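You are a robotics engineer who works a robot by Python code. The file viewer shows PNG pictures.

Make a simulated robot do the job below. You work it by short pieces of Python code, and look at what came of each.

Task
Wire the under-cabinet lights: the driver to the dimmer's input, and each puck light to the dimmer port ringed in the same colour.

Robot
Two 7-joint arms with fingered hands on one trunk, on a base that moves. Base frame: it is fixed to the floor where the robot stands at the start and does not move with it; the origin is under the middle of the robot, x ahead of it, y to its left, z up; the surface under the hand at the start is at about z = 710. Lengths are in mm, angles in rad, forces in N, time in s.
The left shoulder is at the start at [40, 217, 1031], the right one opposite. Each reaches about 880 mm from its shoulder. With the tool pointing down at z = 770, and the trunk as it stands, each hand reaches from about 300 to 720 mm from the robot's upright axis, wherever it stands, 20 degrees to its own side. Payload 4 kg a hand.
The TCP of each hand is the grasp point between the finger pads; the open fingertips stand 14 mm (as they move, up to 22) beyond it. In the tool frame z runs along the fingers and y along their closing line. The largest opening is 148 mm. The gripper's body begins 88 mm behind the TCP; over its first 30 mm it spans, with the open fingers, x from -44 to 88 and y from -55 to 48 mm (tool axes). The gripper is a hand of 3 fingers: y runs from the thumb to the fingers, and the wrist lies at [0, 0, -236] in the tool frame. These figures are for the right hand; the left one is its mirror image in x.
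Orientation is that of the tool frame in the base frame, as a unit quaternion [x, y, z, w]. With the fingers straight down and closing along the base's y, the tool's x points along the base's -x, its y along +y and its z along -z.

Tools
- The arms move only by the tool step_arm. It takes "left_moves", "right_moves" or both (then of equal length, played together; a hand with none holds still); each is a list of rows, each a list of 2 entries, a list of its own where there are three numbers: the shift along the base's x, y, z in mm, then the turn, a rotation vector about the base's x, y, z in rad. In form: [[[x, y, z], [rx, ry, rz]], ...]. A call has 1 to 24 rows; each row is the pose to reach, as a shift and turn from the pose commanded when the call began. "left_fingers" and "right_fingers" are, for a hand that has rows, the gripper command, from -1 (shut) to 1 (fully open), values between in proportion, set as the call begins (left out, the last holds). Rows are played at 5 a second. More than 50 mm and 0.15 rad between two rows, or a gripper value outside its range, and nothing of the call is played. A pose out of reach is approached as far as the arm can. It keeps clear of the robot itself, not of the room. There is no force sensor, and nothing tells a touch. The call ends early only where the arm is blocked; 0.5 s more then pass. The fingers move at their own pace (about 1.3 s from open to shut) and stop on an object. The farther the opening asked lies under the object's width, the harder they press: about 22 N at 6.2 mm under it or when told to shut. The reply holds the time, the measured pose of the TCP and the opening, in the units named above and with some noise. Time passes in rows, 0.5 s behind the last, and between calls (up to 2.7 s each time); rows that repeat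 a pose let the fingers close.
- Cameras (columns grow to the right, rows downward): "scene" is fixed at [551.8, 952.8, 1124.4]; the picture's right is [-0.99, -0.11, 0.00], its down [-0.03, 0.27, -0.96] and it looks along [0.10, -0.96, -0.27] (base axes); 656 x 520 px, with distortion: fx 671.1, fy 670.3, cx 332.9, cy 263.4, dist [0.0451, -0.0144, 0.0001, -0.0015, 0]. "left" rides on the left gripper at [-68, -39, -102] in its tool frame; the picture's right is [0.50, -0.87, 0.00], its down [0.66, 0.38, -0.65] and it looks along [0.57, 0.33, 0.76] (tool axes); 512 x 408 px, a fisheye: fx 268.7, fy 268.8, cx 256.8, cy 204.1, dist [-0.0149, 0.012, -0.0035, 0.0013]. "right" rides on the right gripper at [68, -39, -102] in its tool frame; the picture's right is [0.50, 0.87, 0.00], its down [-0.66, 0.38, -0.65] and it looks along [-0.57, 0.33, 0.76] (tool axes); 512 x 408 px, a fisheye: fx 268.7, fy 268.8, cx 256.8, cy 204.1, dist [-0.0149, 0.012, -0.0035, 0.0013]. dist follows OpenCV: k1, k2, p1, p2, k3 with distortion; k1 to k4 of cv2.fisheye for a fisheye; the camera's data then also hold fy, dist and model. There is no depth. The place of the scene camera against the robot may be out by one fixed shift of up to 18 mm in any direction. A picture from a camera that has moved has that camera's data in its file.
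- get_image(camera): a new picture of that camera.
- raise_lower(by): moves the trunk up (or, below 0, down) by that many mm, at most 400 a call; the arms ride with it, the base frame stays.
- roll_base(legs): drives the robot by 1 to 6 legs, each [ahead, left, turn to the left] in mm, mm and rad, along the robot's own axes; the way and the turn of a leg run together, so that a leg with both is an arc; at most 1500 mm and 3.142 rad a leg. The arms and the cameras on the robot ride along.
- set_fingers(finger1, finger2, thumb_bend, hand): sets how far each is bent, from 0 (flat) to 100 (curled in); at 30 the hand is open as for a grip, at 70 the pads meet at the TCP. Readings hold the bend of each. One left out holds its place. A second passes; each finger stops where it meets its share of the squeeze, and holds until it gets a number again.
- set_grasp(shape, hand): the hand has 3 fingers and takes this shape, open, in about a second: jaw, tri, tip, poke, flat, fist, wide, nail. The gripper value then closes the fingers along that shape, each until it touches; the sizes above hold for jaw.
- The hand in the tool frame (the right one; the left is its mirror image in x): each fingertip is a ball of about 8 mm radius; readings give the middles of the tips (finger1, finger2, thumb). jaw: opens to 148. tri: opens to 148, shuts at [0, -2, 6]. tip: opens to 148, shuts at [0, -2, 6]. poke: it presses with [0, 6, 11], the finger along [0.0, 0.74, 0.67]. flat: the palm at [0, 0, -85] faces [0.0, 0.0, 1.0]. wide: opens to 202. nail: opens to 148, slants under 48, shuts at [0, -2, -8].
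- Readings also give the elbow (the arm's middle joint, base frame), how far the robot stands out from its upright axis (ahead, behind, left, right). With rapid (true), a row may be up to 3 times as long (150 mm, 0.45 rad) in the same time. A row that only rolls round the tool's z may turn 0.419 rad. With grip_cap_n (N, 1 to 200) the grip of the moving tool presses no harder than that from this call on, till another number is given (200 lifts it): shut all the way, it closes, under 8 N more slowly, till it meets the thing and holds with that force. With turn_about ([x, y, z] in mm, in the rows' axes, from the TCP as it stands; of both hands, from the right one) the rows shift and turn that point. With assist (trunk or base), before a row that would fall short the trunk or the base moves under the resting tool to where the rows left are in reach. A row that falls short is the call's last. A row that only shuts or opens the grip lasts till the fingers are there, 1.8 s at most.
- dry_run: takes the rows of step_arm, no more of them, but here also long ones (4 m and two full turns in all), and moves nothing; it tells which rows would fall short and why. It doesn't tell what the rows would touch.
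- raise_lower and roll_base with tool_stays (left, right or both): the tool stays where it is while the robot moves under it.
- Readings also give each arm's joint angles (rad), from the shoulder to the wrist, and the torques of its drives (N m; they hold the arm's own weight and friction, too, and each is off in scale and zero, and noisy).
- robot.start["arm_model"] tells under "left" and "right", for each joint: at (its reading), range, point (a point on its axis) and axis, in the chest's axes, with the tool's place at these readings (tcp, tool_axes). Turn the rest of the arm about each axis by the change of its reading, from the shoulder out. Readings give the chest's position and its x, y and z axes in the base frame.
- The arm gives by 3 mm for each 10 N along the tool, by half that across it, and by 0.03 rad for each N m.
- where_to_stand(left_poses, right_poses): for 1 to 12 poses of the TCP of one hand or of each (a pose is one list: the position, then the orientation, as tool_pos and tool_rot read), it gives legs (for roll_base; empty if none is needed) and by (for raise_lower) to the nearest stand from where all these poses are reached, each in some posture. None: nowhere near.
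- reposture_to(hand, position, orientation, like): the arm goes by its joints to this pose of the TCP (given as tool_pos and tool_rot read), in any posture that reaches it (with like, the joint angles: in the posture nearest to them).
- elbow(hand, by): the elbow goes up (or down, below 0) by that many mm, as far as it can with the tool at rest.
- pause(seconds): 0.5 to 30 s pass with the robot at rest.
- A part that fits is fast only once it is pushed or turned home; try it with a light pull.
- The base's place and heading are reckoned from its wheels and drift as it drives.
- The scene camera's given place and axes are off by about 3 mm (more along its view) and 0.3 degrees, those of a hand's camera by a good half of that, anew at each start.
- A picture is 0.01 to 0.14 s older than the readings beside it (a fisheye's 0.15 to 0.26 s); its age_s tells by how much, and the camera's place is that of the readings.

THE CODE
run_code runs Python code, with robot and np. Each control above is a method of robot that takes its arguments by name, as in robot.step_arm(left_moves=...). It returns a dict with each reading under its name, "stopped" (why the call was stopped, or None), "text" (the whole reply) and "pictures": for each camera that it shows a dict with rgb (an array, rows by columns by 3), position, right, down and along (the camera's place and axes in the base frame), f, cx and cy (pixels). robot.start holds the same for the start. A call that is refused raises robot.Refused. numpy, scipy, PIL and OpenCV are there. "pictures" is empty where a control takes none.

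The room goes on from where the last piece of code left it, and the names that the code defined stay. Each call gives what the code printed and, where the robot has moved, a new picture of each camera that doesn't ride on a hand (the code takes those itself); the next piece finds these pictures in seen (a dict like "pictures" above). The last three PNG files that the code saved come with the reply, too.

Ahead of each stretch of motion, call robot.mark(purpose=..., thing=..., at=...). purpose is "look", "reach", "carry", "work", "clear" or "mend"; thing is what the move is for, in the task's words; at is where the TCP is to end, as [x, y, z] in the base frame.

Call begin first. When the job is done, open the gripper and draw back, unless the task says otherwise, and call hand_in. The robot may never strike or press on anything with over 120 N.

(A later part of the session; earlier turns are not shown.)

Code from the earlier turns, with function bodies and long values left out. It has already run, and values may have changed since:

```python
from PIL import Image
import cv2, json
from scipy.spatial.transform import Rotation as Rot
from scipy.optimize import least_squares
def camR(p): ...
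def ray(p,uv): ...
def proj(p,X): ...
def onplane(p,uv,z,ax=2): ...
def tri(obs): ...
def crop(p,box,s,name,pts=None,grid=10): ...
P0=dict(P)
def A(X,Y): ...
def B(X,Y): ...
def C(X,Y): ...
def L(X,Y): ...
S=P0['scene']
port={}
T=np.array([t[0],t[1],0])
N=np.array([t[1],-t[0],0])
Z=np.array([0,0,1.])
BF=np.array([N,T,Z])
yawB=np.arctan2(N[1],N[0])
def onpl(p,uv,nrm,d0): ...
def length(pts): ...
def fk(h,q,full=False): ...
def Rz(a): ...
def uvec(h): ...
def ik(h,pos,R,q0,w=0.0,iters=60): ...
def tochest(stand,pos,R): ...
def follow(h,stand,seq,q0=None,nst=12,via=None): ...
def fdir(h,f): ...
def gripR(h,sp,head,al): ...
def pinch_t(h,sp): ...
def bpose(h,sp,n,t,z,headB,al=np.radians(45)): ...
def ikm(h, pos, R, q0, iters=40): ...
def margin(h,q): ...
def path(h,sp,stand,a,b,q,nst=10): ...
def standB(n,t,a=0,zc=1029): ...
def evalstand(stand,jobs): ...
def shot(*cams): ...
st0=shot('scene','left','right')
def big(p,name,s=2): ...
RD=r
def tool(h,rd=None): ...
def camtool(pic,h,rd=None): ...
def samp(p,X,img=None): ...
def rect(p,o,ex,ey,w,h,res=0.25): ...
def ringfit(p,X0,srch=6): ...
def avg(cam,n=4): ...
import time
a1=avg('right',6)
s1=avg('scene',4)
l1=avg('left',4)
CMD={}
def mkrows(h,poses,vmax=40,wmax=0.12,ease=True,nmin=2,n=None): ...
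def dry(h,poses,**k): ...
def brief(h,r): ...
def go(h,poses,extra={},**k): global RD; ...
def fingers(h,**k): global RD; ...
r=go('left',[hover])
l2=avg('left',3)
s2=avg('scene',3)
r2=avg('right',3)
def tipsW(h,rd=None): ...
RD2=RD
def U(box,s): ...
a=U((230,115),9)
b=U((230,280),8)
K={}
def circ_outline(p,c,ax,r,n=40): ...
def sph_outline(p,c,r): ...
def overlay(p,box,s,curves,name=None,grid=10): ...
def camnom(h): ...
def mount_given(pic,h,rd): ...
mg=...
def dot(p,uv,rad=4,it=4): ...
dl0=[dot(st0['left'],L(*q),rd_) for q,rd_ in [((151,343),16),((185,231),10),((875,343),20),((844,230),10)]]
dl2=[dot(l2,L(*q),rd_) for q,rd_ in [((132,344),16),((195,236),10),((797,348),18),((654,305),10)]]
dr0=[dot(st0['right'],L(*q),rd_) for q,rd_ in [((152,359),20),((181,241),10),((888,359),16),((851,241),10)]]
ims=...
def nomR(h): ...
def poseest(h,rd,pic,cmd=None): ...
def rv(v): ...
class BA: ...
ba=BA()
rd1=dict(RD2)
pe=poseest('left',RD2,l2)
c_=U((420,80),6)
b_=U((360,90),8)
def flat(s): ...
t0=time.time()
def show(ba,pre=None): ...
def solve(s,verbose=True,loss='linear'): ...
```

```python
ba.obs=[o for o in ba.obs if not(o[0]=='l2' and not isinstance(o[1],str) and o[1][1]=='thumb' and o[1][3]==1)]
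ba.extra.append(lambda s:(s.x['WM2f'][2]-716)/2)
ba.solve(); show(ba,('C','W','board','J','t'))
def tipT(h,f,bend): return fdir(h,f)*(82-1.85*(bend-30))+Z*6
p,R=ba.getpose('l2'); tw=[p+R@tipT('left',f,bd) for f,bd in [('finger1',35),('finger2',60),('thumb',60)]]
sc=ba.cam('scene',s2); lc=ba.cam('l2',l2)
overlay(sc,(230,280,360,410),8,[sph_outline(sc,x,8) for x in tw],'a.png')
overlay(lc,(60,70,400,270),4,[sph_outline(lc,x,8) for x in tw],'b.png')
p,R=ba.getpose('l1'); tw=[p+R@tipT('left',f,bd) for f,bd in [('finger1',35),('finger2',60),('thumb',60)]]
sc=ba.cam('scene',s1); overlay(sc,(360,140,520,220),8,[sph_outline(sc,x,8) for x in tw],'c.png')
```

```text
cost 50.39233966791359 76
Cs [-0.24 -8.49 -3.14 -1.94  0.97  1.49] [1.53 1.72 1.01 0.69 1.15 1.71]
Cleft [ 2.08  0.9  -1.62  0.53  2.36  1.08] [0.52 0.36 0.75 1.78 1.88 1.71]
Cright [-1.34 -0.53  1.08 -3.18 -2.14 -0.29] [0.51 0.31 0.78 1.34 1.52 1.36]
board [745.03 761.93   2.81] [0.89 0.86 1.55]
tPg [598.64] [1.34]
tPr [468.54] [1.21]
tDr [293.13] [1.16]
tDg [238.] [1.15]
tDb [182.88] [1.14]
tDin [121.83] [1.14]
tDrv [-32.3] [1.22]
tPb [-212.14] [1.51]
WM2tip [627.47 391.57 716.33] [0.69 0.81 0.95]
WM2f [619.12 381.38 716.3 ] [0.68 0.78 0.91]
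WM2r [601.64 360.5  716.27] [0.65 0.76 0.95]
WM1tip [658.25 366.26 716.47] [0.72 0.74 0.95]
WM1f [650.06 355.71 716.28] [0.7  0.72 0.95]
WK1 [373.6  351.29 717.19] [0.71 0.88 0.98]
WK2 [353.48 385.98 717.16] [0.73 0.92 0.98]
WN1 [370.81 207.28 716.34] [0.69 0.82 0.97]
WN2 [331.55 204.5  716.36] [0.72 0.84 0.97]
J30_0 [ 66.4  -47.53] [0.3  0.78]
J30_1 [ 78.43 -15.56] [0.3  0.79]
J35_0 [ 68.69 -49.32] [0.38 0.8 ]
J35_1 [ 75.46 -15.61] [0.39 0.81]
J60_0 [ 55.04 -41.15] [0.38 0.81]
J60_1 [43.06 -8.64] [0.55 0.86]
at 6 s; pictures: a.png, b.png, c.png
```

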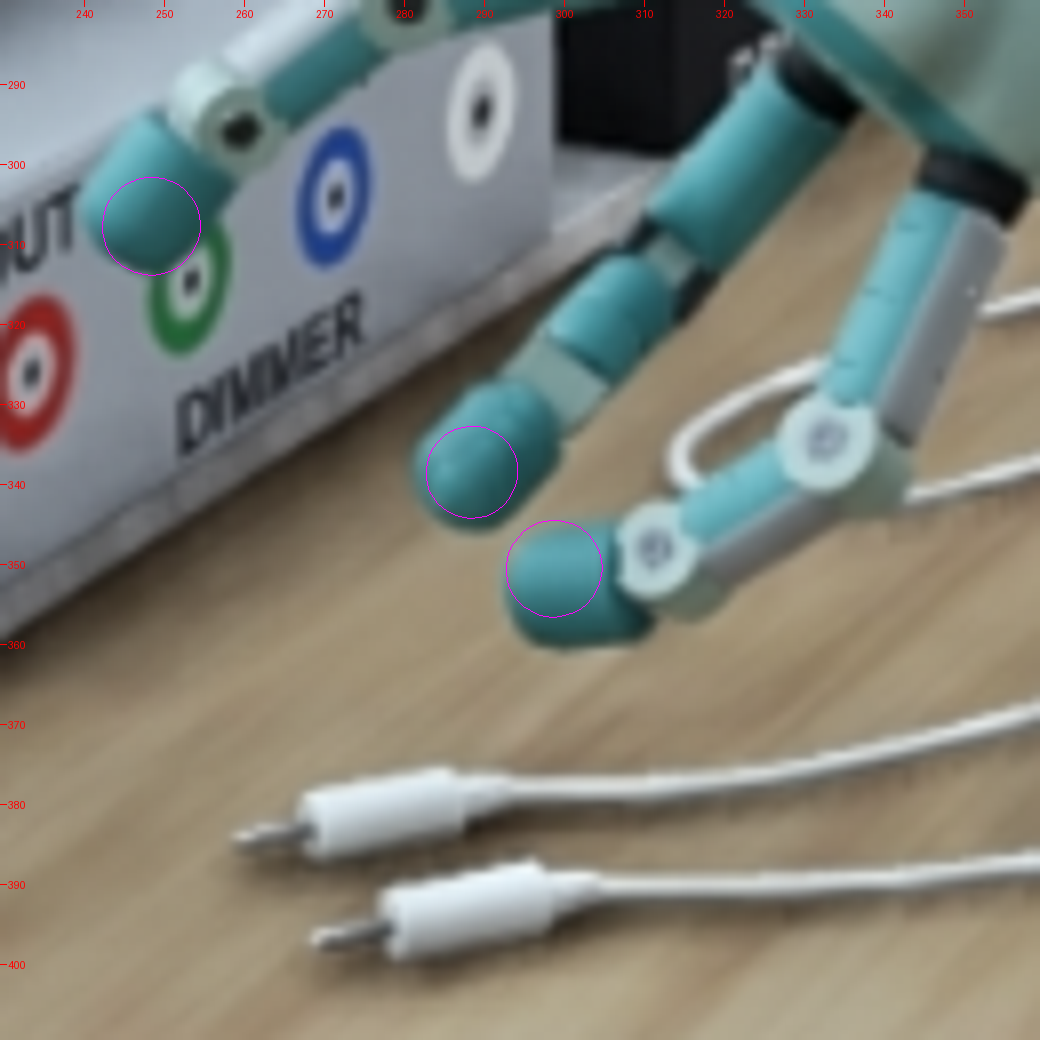

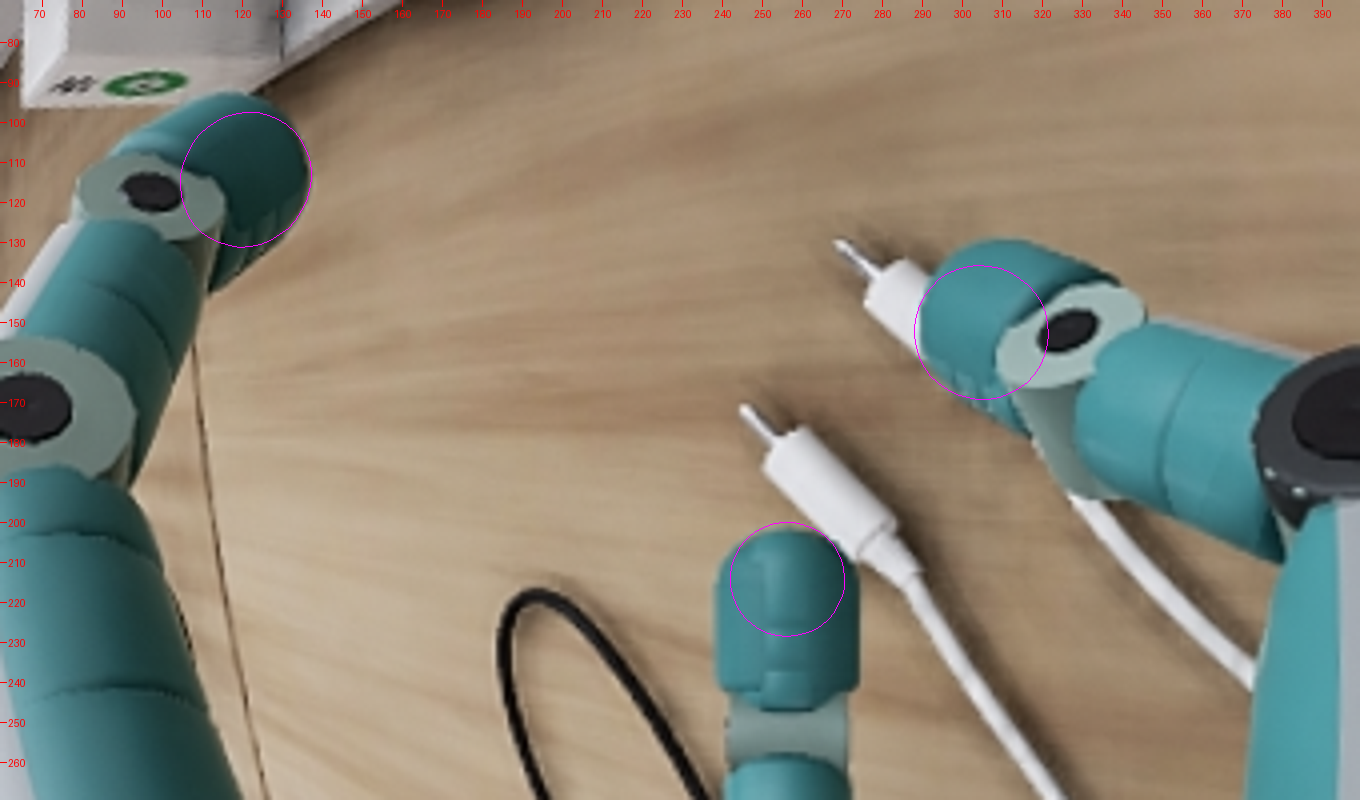

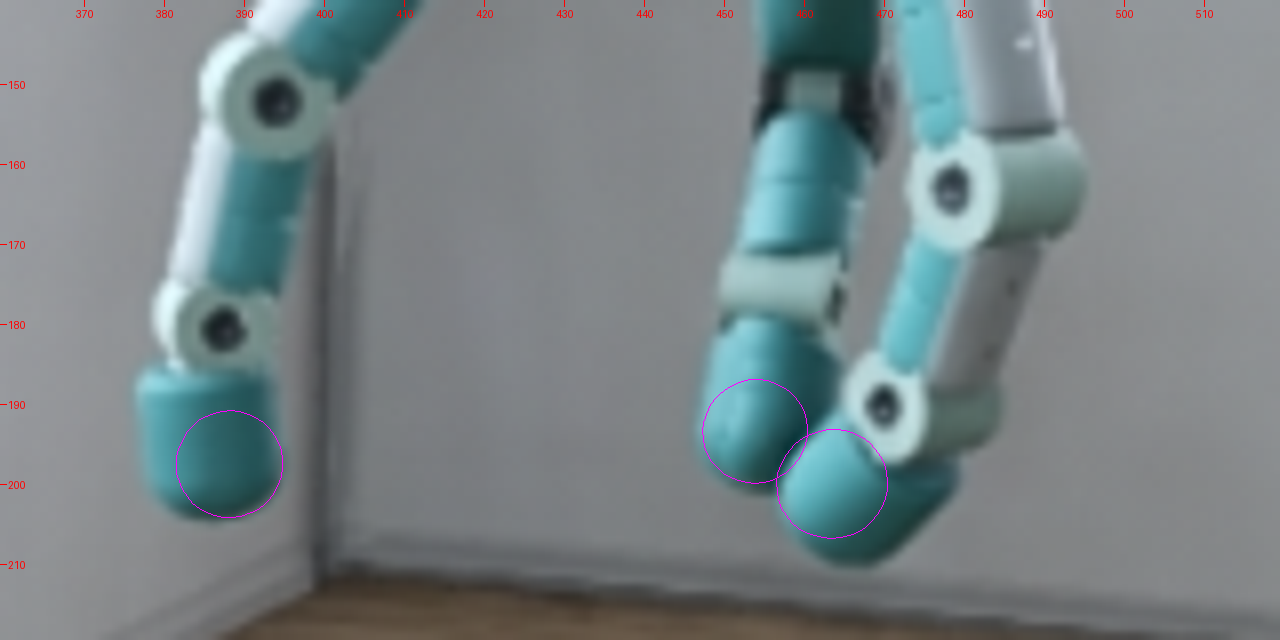

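```python
def RP(r=16.2): return r/2
def gpose(h,sp,P,head,al=np.radians(45),r=16.2):
    R=gripR(h,sp,head,al); return np.array(P)-R@(-r/2*fdir(h,sp)+Z*6),R
def hd(v): return np.arctan2(v[1],v[0])
def hv(a): return np.array([np.cos(a),np.sin(a),0])
head=hd(ba.x['WM2tip']-ba.x['WM2r'])
Pp=ba.x['WM1f']-17*hv(head); Pp[2]=718.5
g=gpose('left','finger1',Pp,head)
robot.mark(purpose='reach',thing='plug of the cable for the red puck light',at=g[0].round().tolist())
fingers('left',finger1=39,finger2=63.5,thumb_bend=63.5)
r=go('left',[(g[0]+Z*18,g[1]),g],vmax=14)
l3=avg('left',3); s3=avg('scene',3); RD3=RD
print(tipsW('left')@BF.T, BF@Pp, r['left_joint torques'])
crop(l3,(180,70,400,270),5,'a.png'); crop(s3,(230,330,360,420),9,'b.png')
```

```text
[39.0, 63.0, 63.0] [[-57.7, 32.6, 6.2], [18.3, 10.7, 6.2], [-0.1, -20.8, 6.5]] None
left stopped None pos [718.  111.7 730. ] err(n,t,z) [ 0.43 -0.74  1.53] roterr [ 0.92 -2.73  0.57] q [1.644, 0.38, -2.133, 1.595, -2.754, 1.806, -0.382] bend [39.0, 63.0, 63.0]
[[673.67 382.02 772.6 ]
 [624.49 352.48 718.16]
 [652.81 329.44 719.87]] [639.19 342.64 718.5 ] [11.83, 0.12, 6.7, -0.78, 0.09, 0.06, 0.01]
at 9 s; pictures: scene, a.png, b.png
```

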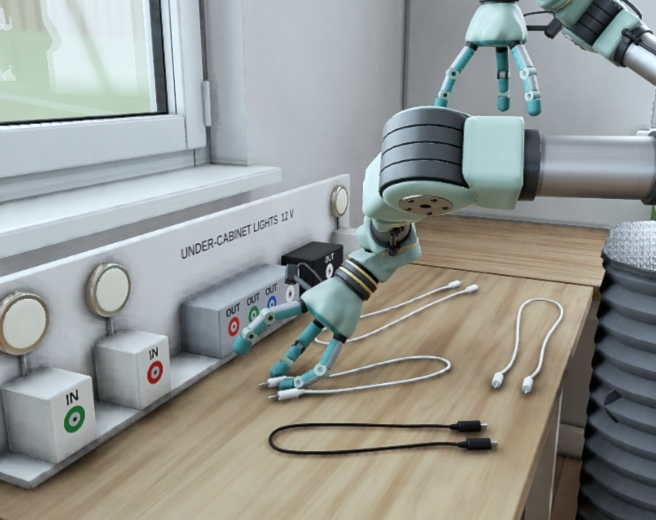

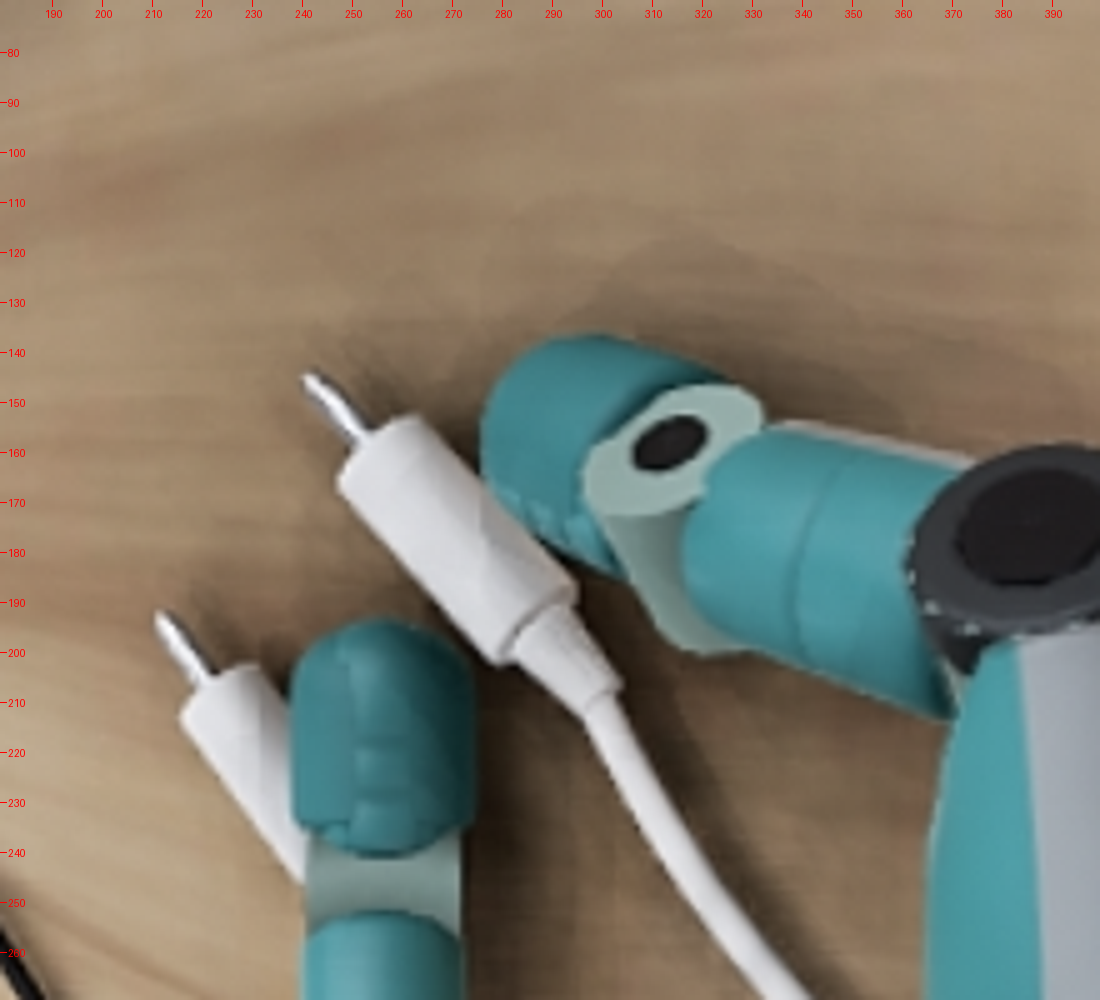

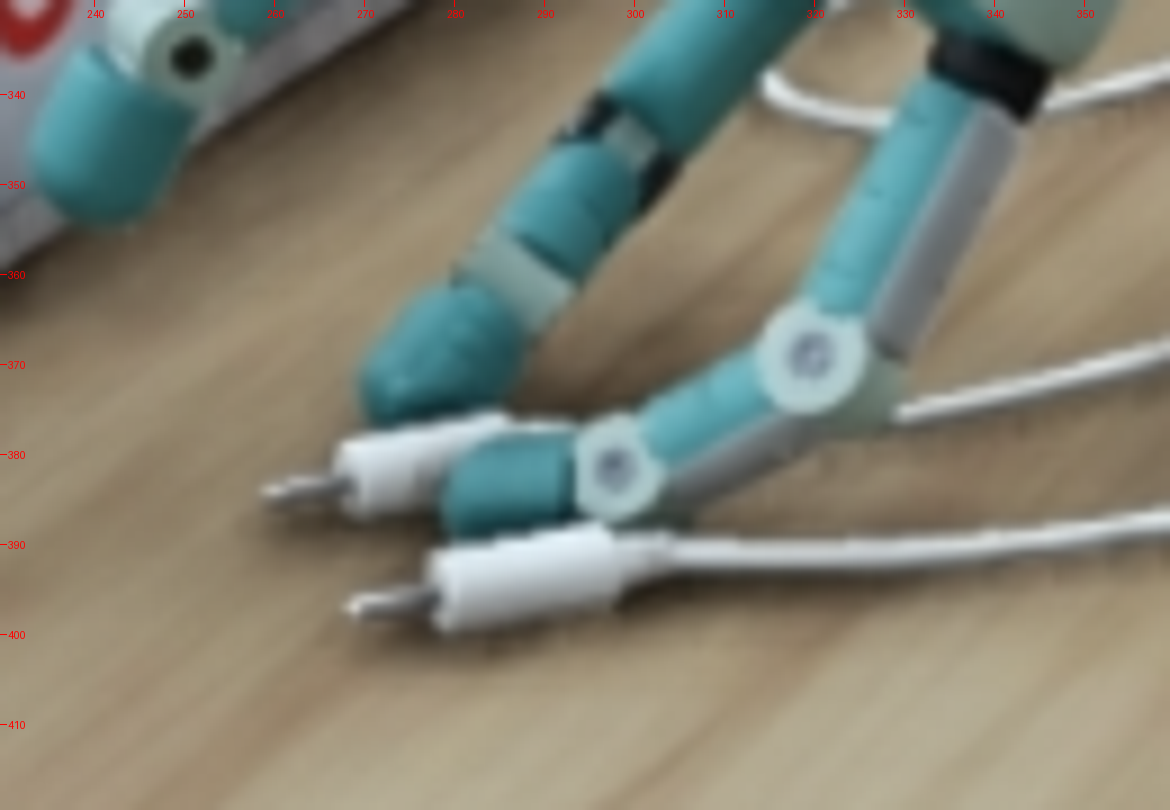

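```python
r=fingers('left',finger2=70,thumb_bend=70); brief('left',r); print(r['left_joint torques'])
l4=avg('left',2); s4=avg('scene',2); RD4=RD
print(tipsW('left')@BF.T)
crop(l4,(180,70,400,270),5,'a.png'); crop(s4,(230,330,360,420),9,'b.png')
```

```text
[39.0, 69.0, 67.0] [[-57.7, 32.6, 6.2], [6.8, 4.6, 7.8], [0.5, -10.9, 5.1]] None
left stopped None pos [717.6 113.2 729.8] err(n,t,z) [-0.45  0.54  1.33] roterr [1.45 0.13 1.6 ] q [1.642, 0.38, -2.135, 1.595, -2.754, 1.806, -0.382] bend [39.0, 69.0, 67.0]
[12.01, -0.84, 7.21, -0.83, -0.21, -0.03, 0.06]
[[672.88 383.32 772.33]
 [635.91 351.34 721.76]
 [646.41 338.04 722.02]]
at 10 s; pictures: scene, a.png, b.png
```

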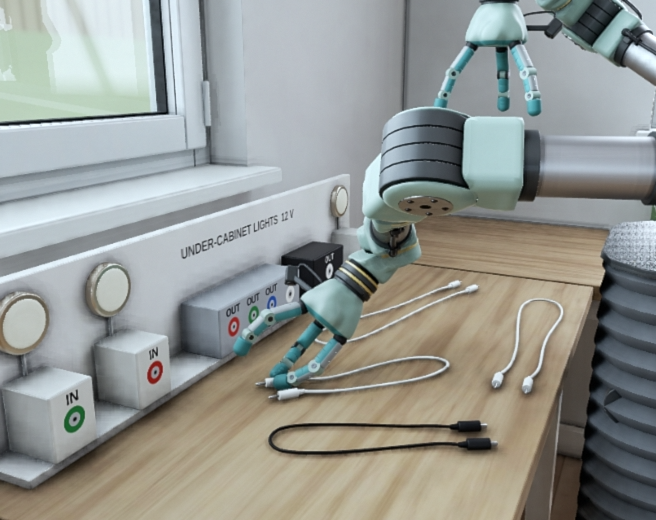

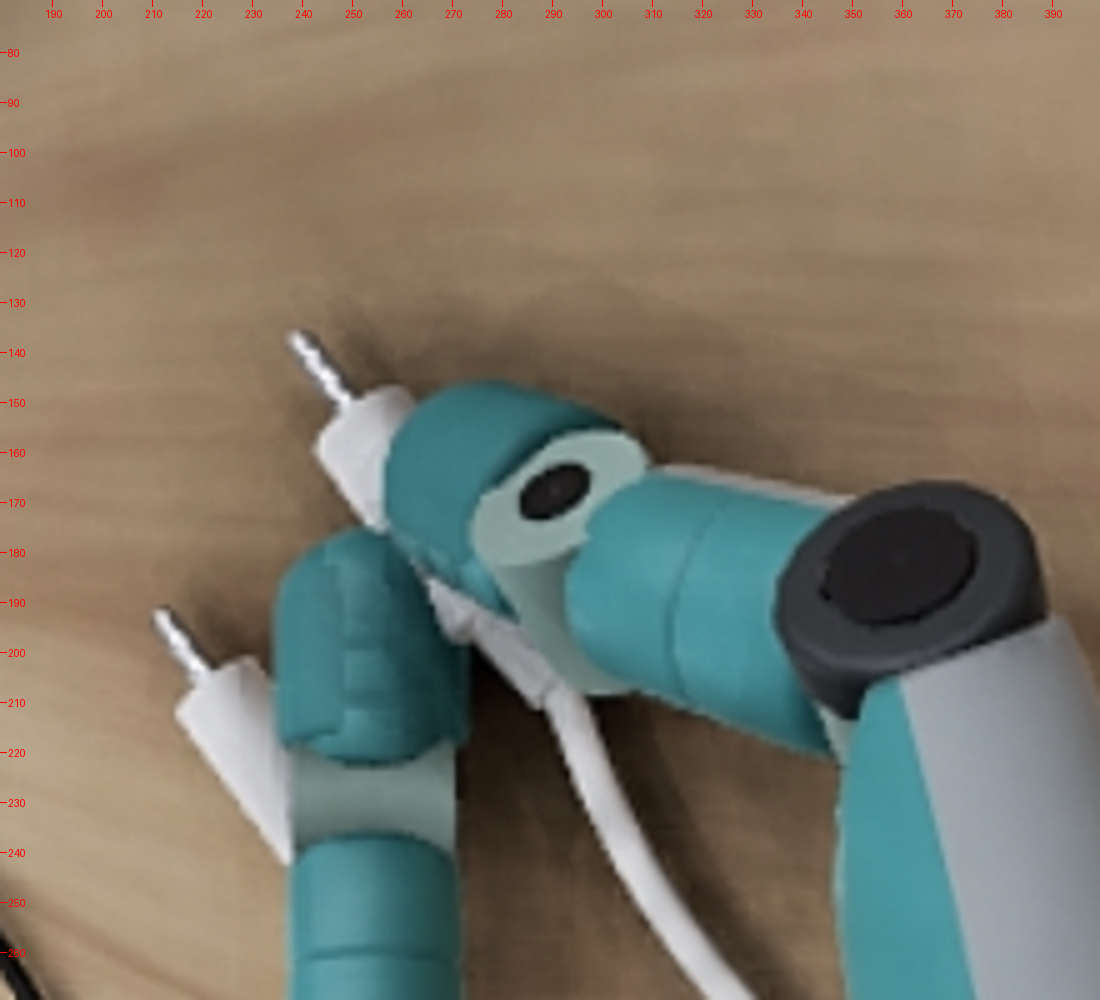

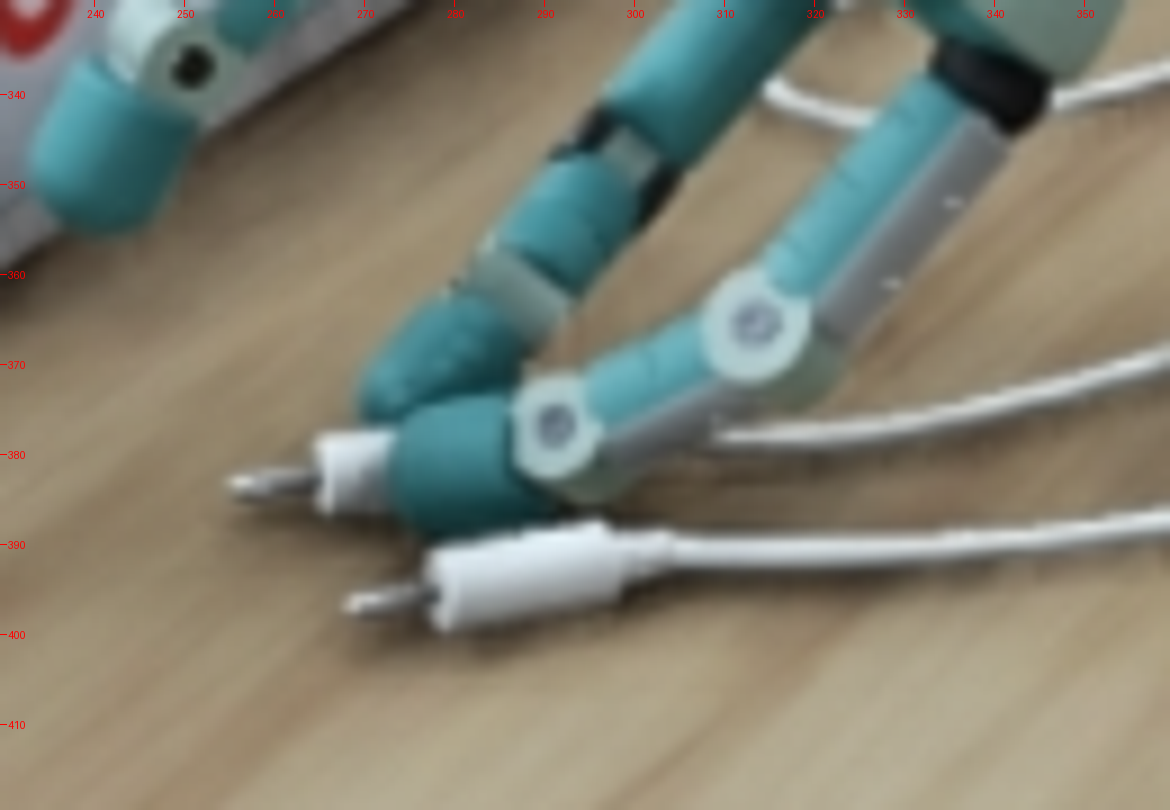

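```python
def cams(h,rd,pic,spic):
    p,R=poseest(h,rd,pic); return ba.handcam(h,p,R,pic),ba.cam('scene',spic),p,R
a=U((180,70),5); b=U((230,330),9)
for rd,lp,sp_,o in [(RD3,l3,s3,{'tip':((306,374),(262,492)),'f':((377,448),(350,483))}),(RD4,l4,s4,{'tip':((292,332),(229,485)),'f':((360,417),(325,474))})]:
    lc,sc,p,R=cams('left',rd,lp,sp_); X={}
    for k,(x,y) in o.items():
        X[k],e=tri([(lc,a(*x)),(sc,b(*y))]); print(k,BF@X[k],e)
    ax=X['tip']-X['f']; ax/=np.linalg.norm(ax); print('head',np.degrees(hd(BF@ax)),ax[2])
    tw=[p+R@np.array(x) for x in rd['left_fingertips']]
    f=hv(hd(ax)); lat=np.cross(Z,f)
    for x in tw[1:]: print('  tip rel',np.array([f,lat,Z])@(x-X['f']))
overlay(sc,(245,355,320,405),14,[sph_outline(sc,x,8) for x in tw],'a.png')
overlay(lc,(220,120,330,230),9,[sph_outline(lc,x,8) for x in tw],'b.png')
```

```text
tip [657.81 365.79 716.8 ] [array([-0.5, -0.9]), array([0.4, 0.1])]
f [649.16 355.94 716.  ] [array([0.1, 0.1]), array([-0.1, -0. ])]
head 48.70647496184063 0.061149808234293626
  tip rel [-19.09  17.47   2.82]
  tip rel [-17.7  -19.02   4.51]
tip [662.93 366.82 717.31] [array([-0.6, -1. ]), array([0.4, 0.2])]
f [652.98 356.92 717.14] [array([0.1, 0.2]), array([-0.1, -0. ])]
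head 44.85690681209569 0.012429410736249626
  tip rel [-15.71   8.11   3.9 ]
  tip rel [-17.66  -8.72   4.15]
at 10 s; pictures: a.png, b.png
```

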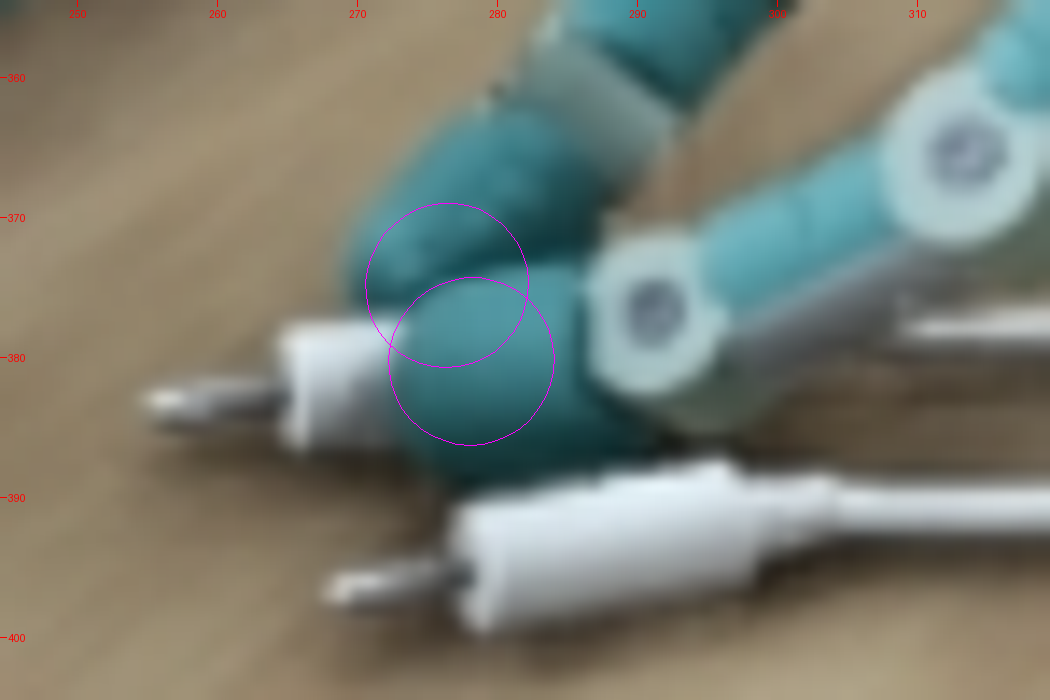

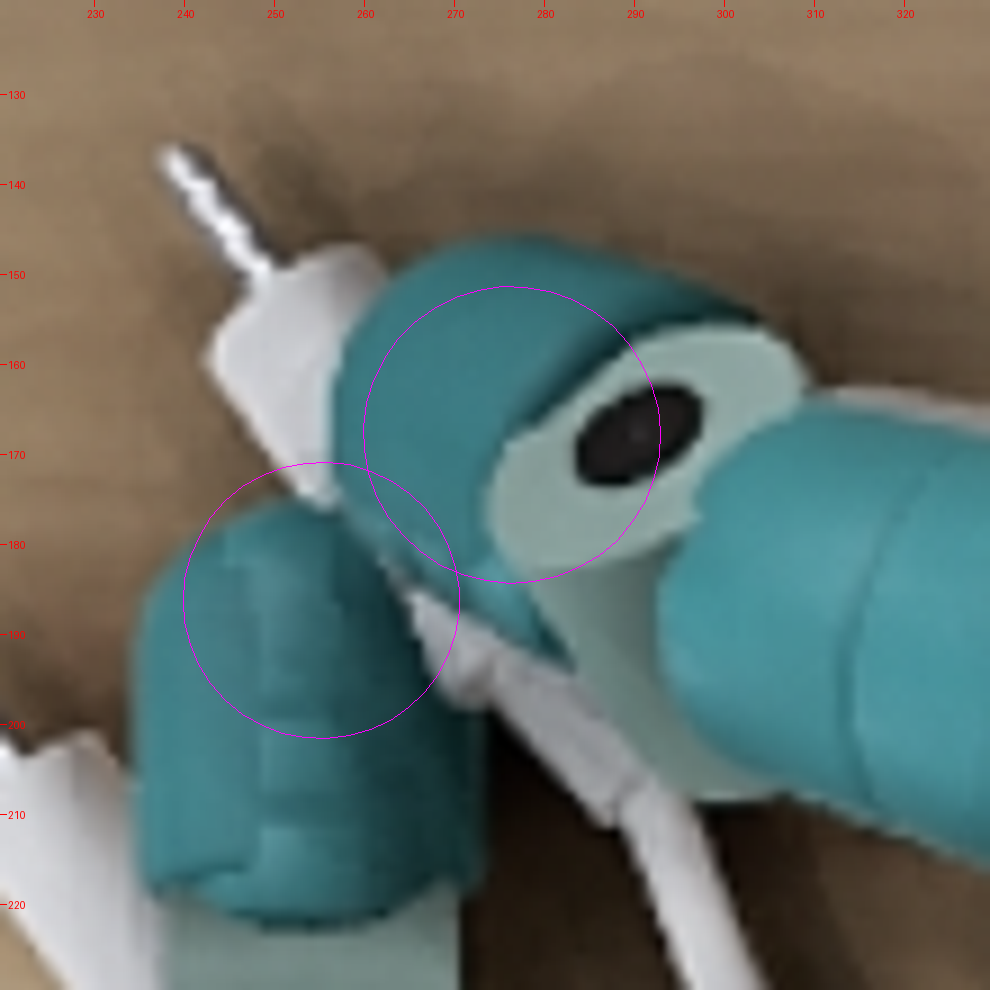

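```python
robot.mark(purpose='carry',thing='plug of the cable for the red puck light',at=[780,38,775])
r=go('left',[(CMD['left'][0]+Z*30,CMD['left'][1])],vmax=8)
l5=avg('left',2); s5=avg('scene',2); RD5=RD
print(r['left_fingertips'],r['left_joint torques'])
crop(l5,(180,70,400,270),5,'a.png'); crop(s5,(230,330,360,420),9,'b.png')
```

```text
left stopped None pos [716.7 113.4 757.9] err(n,t,z) [-1.36  0.43 -0.57] roterr [2.57 2.49 2.65] q [1.705, 0.393, -2.129, 1.634, -2.719, 1.831, -0.412] bend [39.0, 69.0, 70.0]
[[-57.7, 32.6, 6.2], [6.6, 4.9, 8.8], [-0.8, -10.1, 7.2]] [13.88, 0.25, 8.01, -1.16, -0.8, 0.05, 0.11]
at 12 s; pictures: scene, a.png, b.png
```

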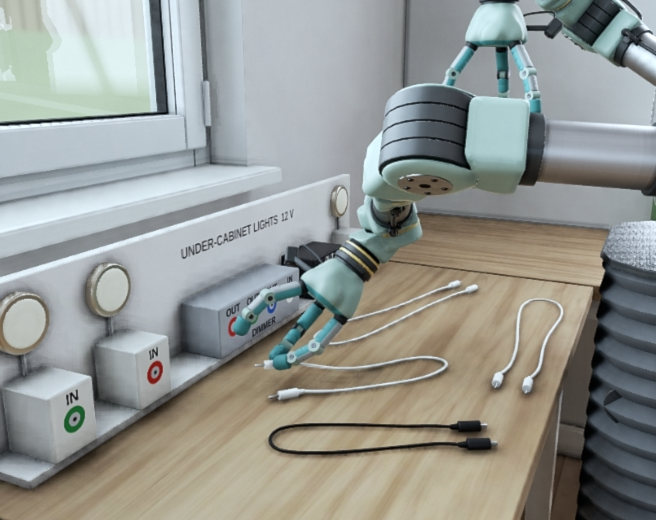

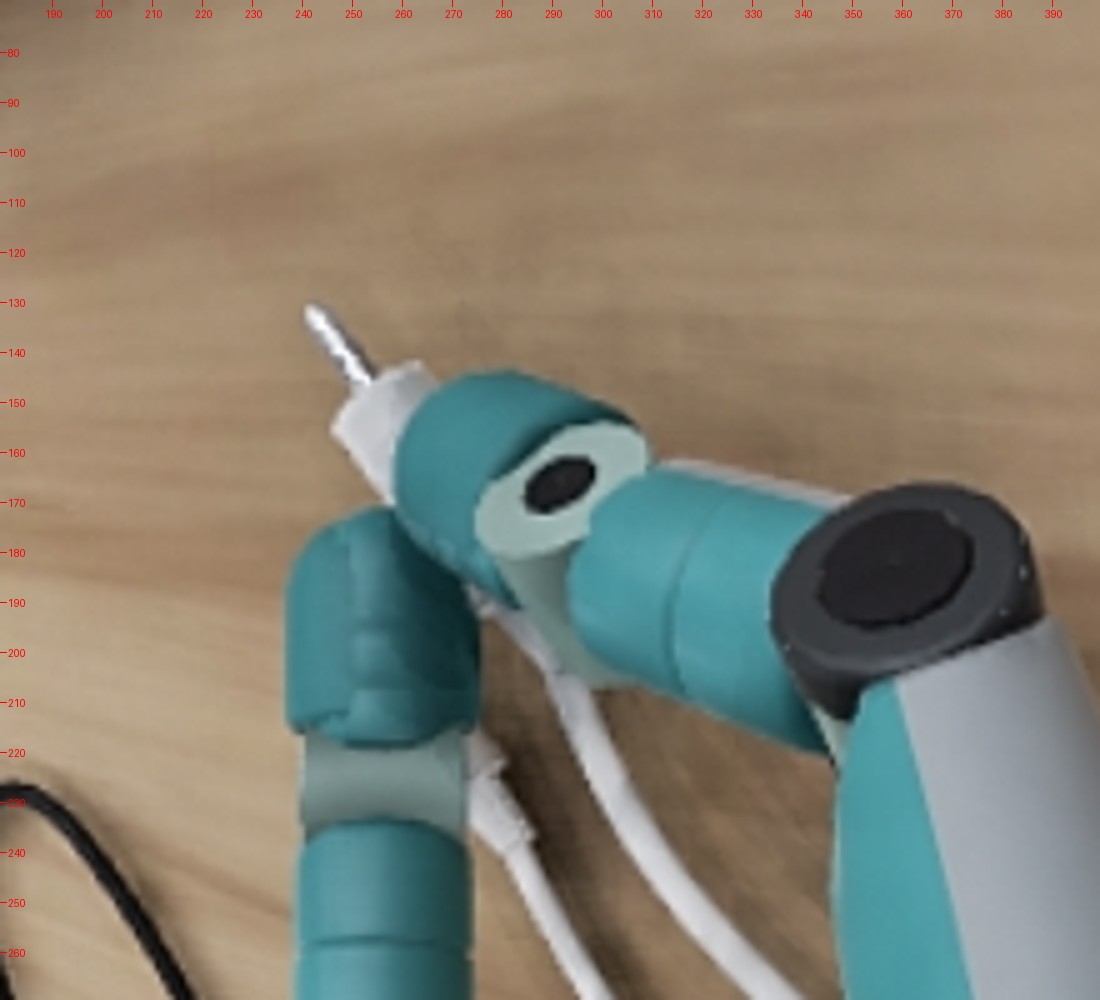

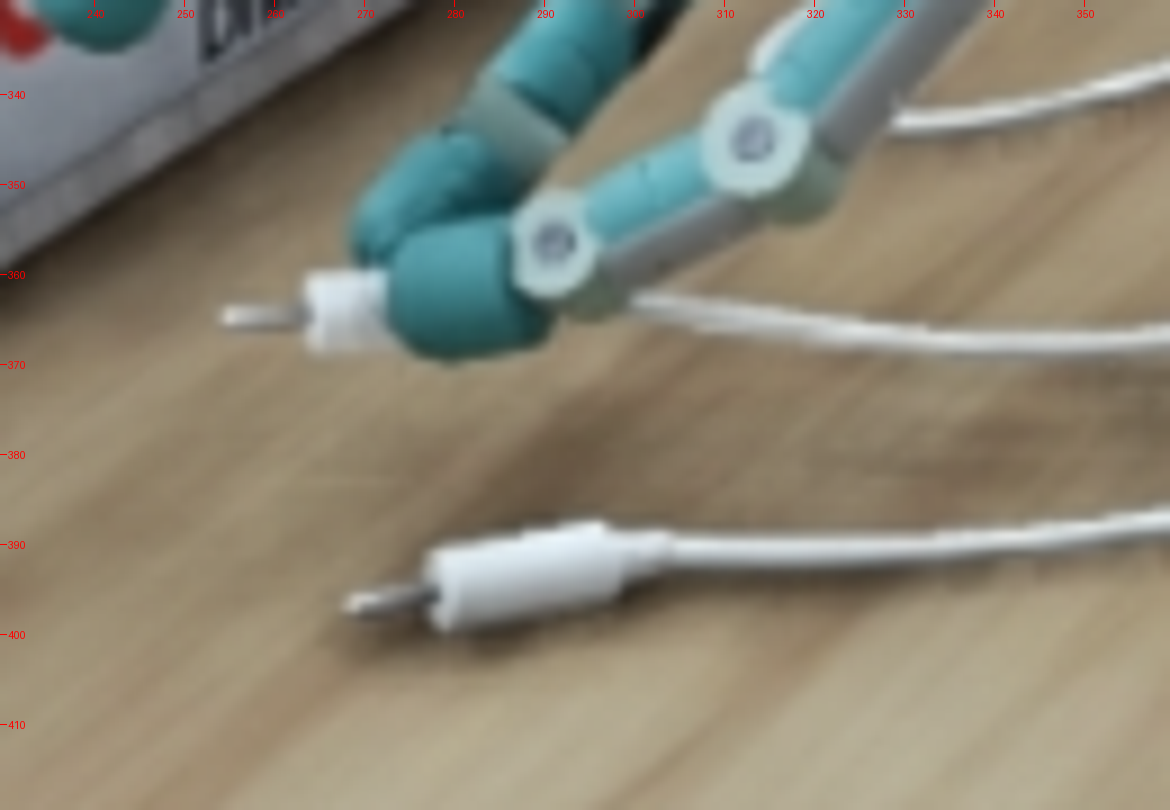

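```python
PLUG={'w':dict(rb=6.0,Lb=27.5,rp=1.75,Lp=13.7,Lr=10),'k':dict(rb=7.0,Lb=28,rp=2.75,Lp=9,Lr=10)}
def axv(y,pt): return np.array([np.cos(y)*np.cos(pt),np.sin(y)*np.cos(pt),np.sin(pt)])
def hullcurve(p,c0,c1,ax,r0,r1):
    pts=np.vstack([circ_outline(p,c0,ax,r0,60),circ_outline(p,c1,ax,r1,60)]).astype(np.float32)
    h=cv2.convexHull(pts)[:,0]; return np.vstack([h,h[:1]])
def plugcurves(p,F,ax,k='w'):
    m=PLUG[k]
    return [hullcurve(p,F,F-ax*m['Lb'],ax,m['rb'],m['rb']),hullcurve(p,F,F+ax*m['Lp'],ax,m['rp'],m['rp']),hullcurve(p,F-ax*m['Lb'],F-ax*(m['Lb']+m['Lr']),ax,4.2,2.6)]
def linedist(p,uv,F,ax):
    d=ray(p,uv); n=np.cross(d,ax); n/=np.linalg.norm(n); return (F-p['position'])@n
def fitplug(obs,x0,k='w',prior=None):
    # obs: (cam,kind,uv,sigma_px); kinds: tip,f,r,e(relief end),side(body edge),axis
    m=PLUG[k]
    def f(x):
        F=x[:3];ax=axv(x[3],x[4]); out=[]
        for p,kind,uv,sg in obs:
            mmpx=np.linalg.norm(F-p['position'])/p['f']
            if kind=='side': out.append([(abs(linedist(p,uv,F,ax))-m['rb'])/mmpx/sg])
            elif kind=='axis': out.append([linedist(p,uv,F,ax)/mmpx/sg])
            else: out.append((proj(p,F+ax*{'tip':m['Lp'],'f':0,'r':-m['Lb'],'e':-m['Lb']-m['Lr']}[kind])-uv)/sg)
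        if prior: out.append(prior(x))
        return np.concatenate(out)
    o=least_squares(f,x0,x_scale=[1,1,1,.03,.03]); sd=np.sqrt(np.diag(np.linalg.inv(o.jac.T@o.jac)))
    print('F',BF@o.x[:3],'yawB',round(np.degrees(o.x[3]-yawB),1),'pitch',round(np.degrees(o.x[4]),1),'sd',sd[:3],np.degrees(sd[3:]),'res',o.fun.round(1))
    return o.x[:3],axv(*o.x[3:])
lc,sc,p,R=cams('left',RD5,l5,s5)
obs=[(lc,'tip',a(310,305),.5),(lc,'f',a(375.5,394),.5),(lc,'e',a(562,676),1.5),(sc,'tip',b(221,317),.4),(sc,'f',b(312,313),.3),(sc,'axis',b(632,297),1.)]
F,ax=fitplug(obs,np.r_[Pp+Z*30,head,0])
overlay(sc,(245,340,320,385),14,plugcurves(sc,F,ax),'a.png')
overlay(lc,(220,120,330,230),9,plugcurves(lc,F,ax),'b.png')
```

```text
F [654.03 357.07 743.28] yawB 40.0 pitch 2.4 sd [0.18 0.26 0.27] [1.04 1.13] res [-0.5 -1.4 -0.3  0.5  1.2  0.9  0.4  0.7  0.5  0.2  0.5]
at 12 s; pictures: a.png, b.png
```

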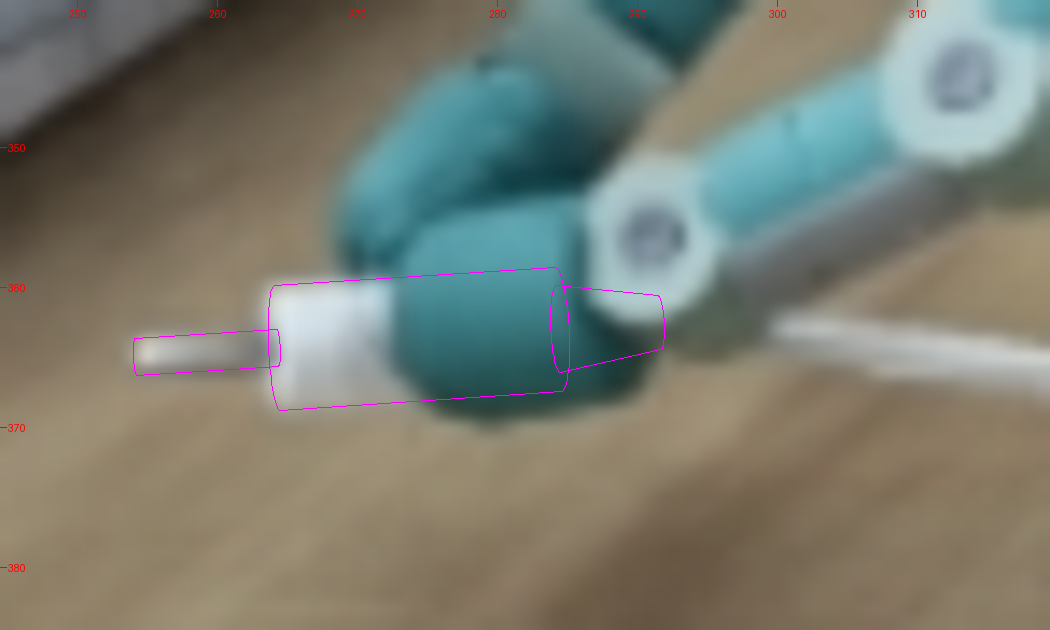

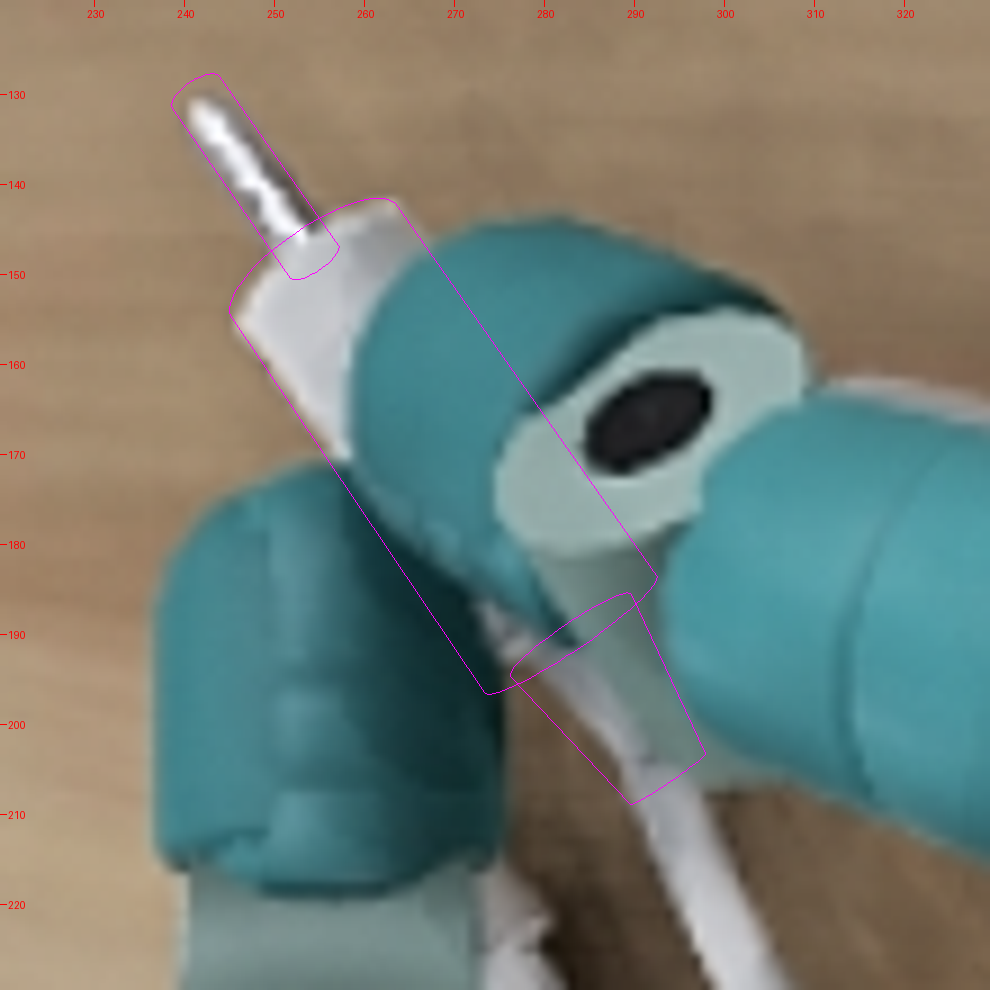

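```python
def frame(ax):
    l=np.cross(Z,ax); l/=np.linalg.norm(l); return np.array([ax,l,np.cross(ax,l)]).T
def NB(): return Rz(ba.x['board'][2])@N
def place(Ft,axt,Rref,Fw,axw):
    # hand pose putting the plug (Ft,axt in tool axes) at Fw along axw, with the roll of Rref
    R=frame(axw)@frame(Rref@axt).T@Rref; return Fw-R@Ft,R
Ft=R.T@(F-p); axt=R.T@ax; print(Ft,axt)
tg=place(Ft,axt,CMD['left'][1],ba.point('Dr')-NB()*(13.7+12),NB())
print('tips',np.array([tg[0]+tg[1]@np.array(x) for x in RD['left_fingertips']])@BF.T)
mid=place(Ft,axt,CMD['left'][1],ba.point('Dr')-NB()*45+T*10+Z*4,hv(yawB+.14))
robot.mark(purpose='carry',thing='plug to the dimmer port ringed red',at=tg[0].round().tolist())
r=go('left',[mid,tg],vmax=20,wmax=.1)
l6=avg('left',3); s6=avg('scene',3); RD6=RD
print(r['left_fingertips'],r['left_joint torques'])
crop(l6,(180,70,400,270),5,'a.png'); crop(s6,(210,290,310,360),11,'b.png')
```

```text
[-4.9  -1.66 24.11] [-0.72  0.21  0.67]
tips [[751.52 304.18 817.71]
 [701.41 303.56 768.75]
 [702.6  286.8  769.06]]
left stopped None pos [756.7  49.2 777.4] err(n,t,z) [-1.52  1.44  0.02] roterr [-2.23 -4.14 -1.58] q [1.703, 0.539, -2.033, 1.656, -2.665, 1.262, -0.81] bend [39.0, 69.0, 70.0]
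[[-57.7, 32.6, 6.2], [6.4, 3.5, 7.6], [-0.8, -10.1, 7.2]] [13.29, -0.1, 9.61, -1.22, -0.97, -0.34, 0.11]
at 14 s; pictures: scene, a.png, b.png
```

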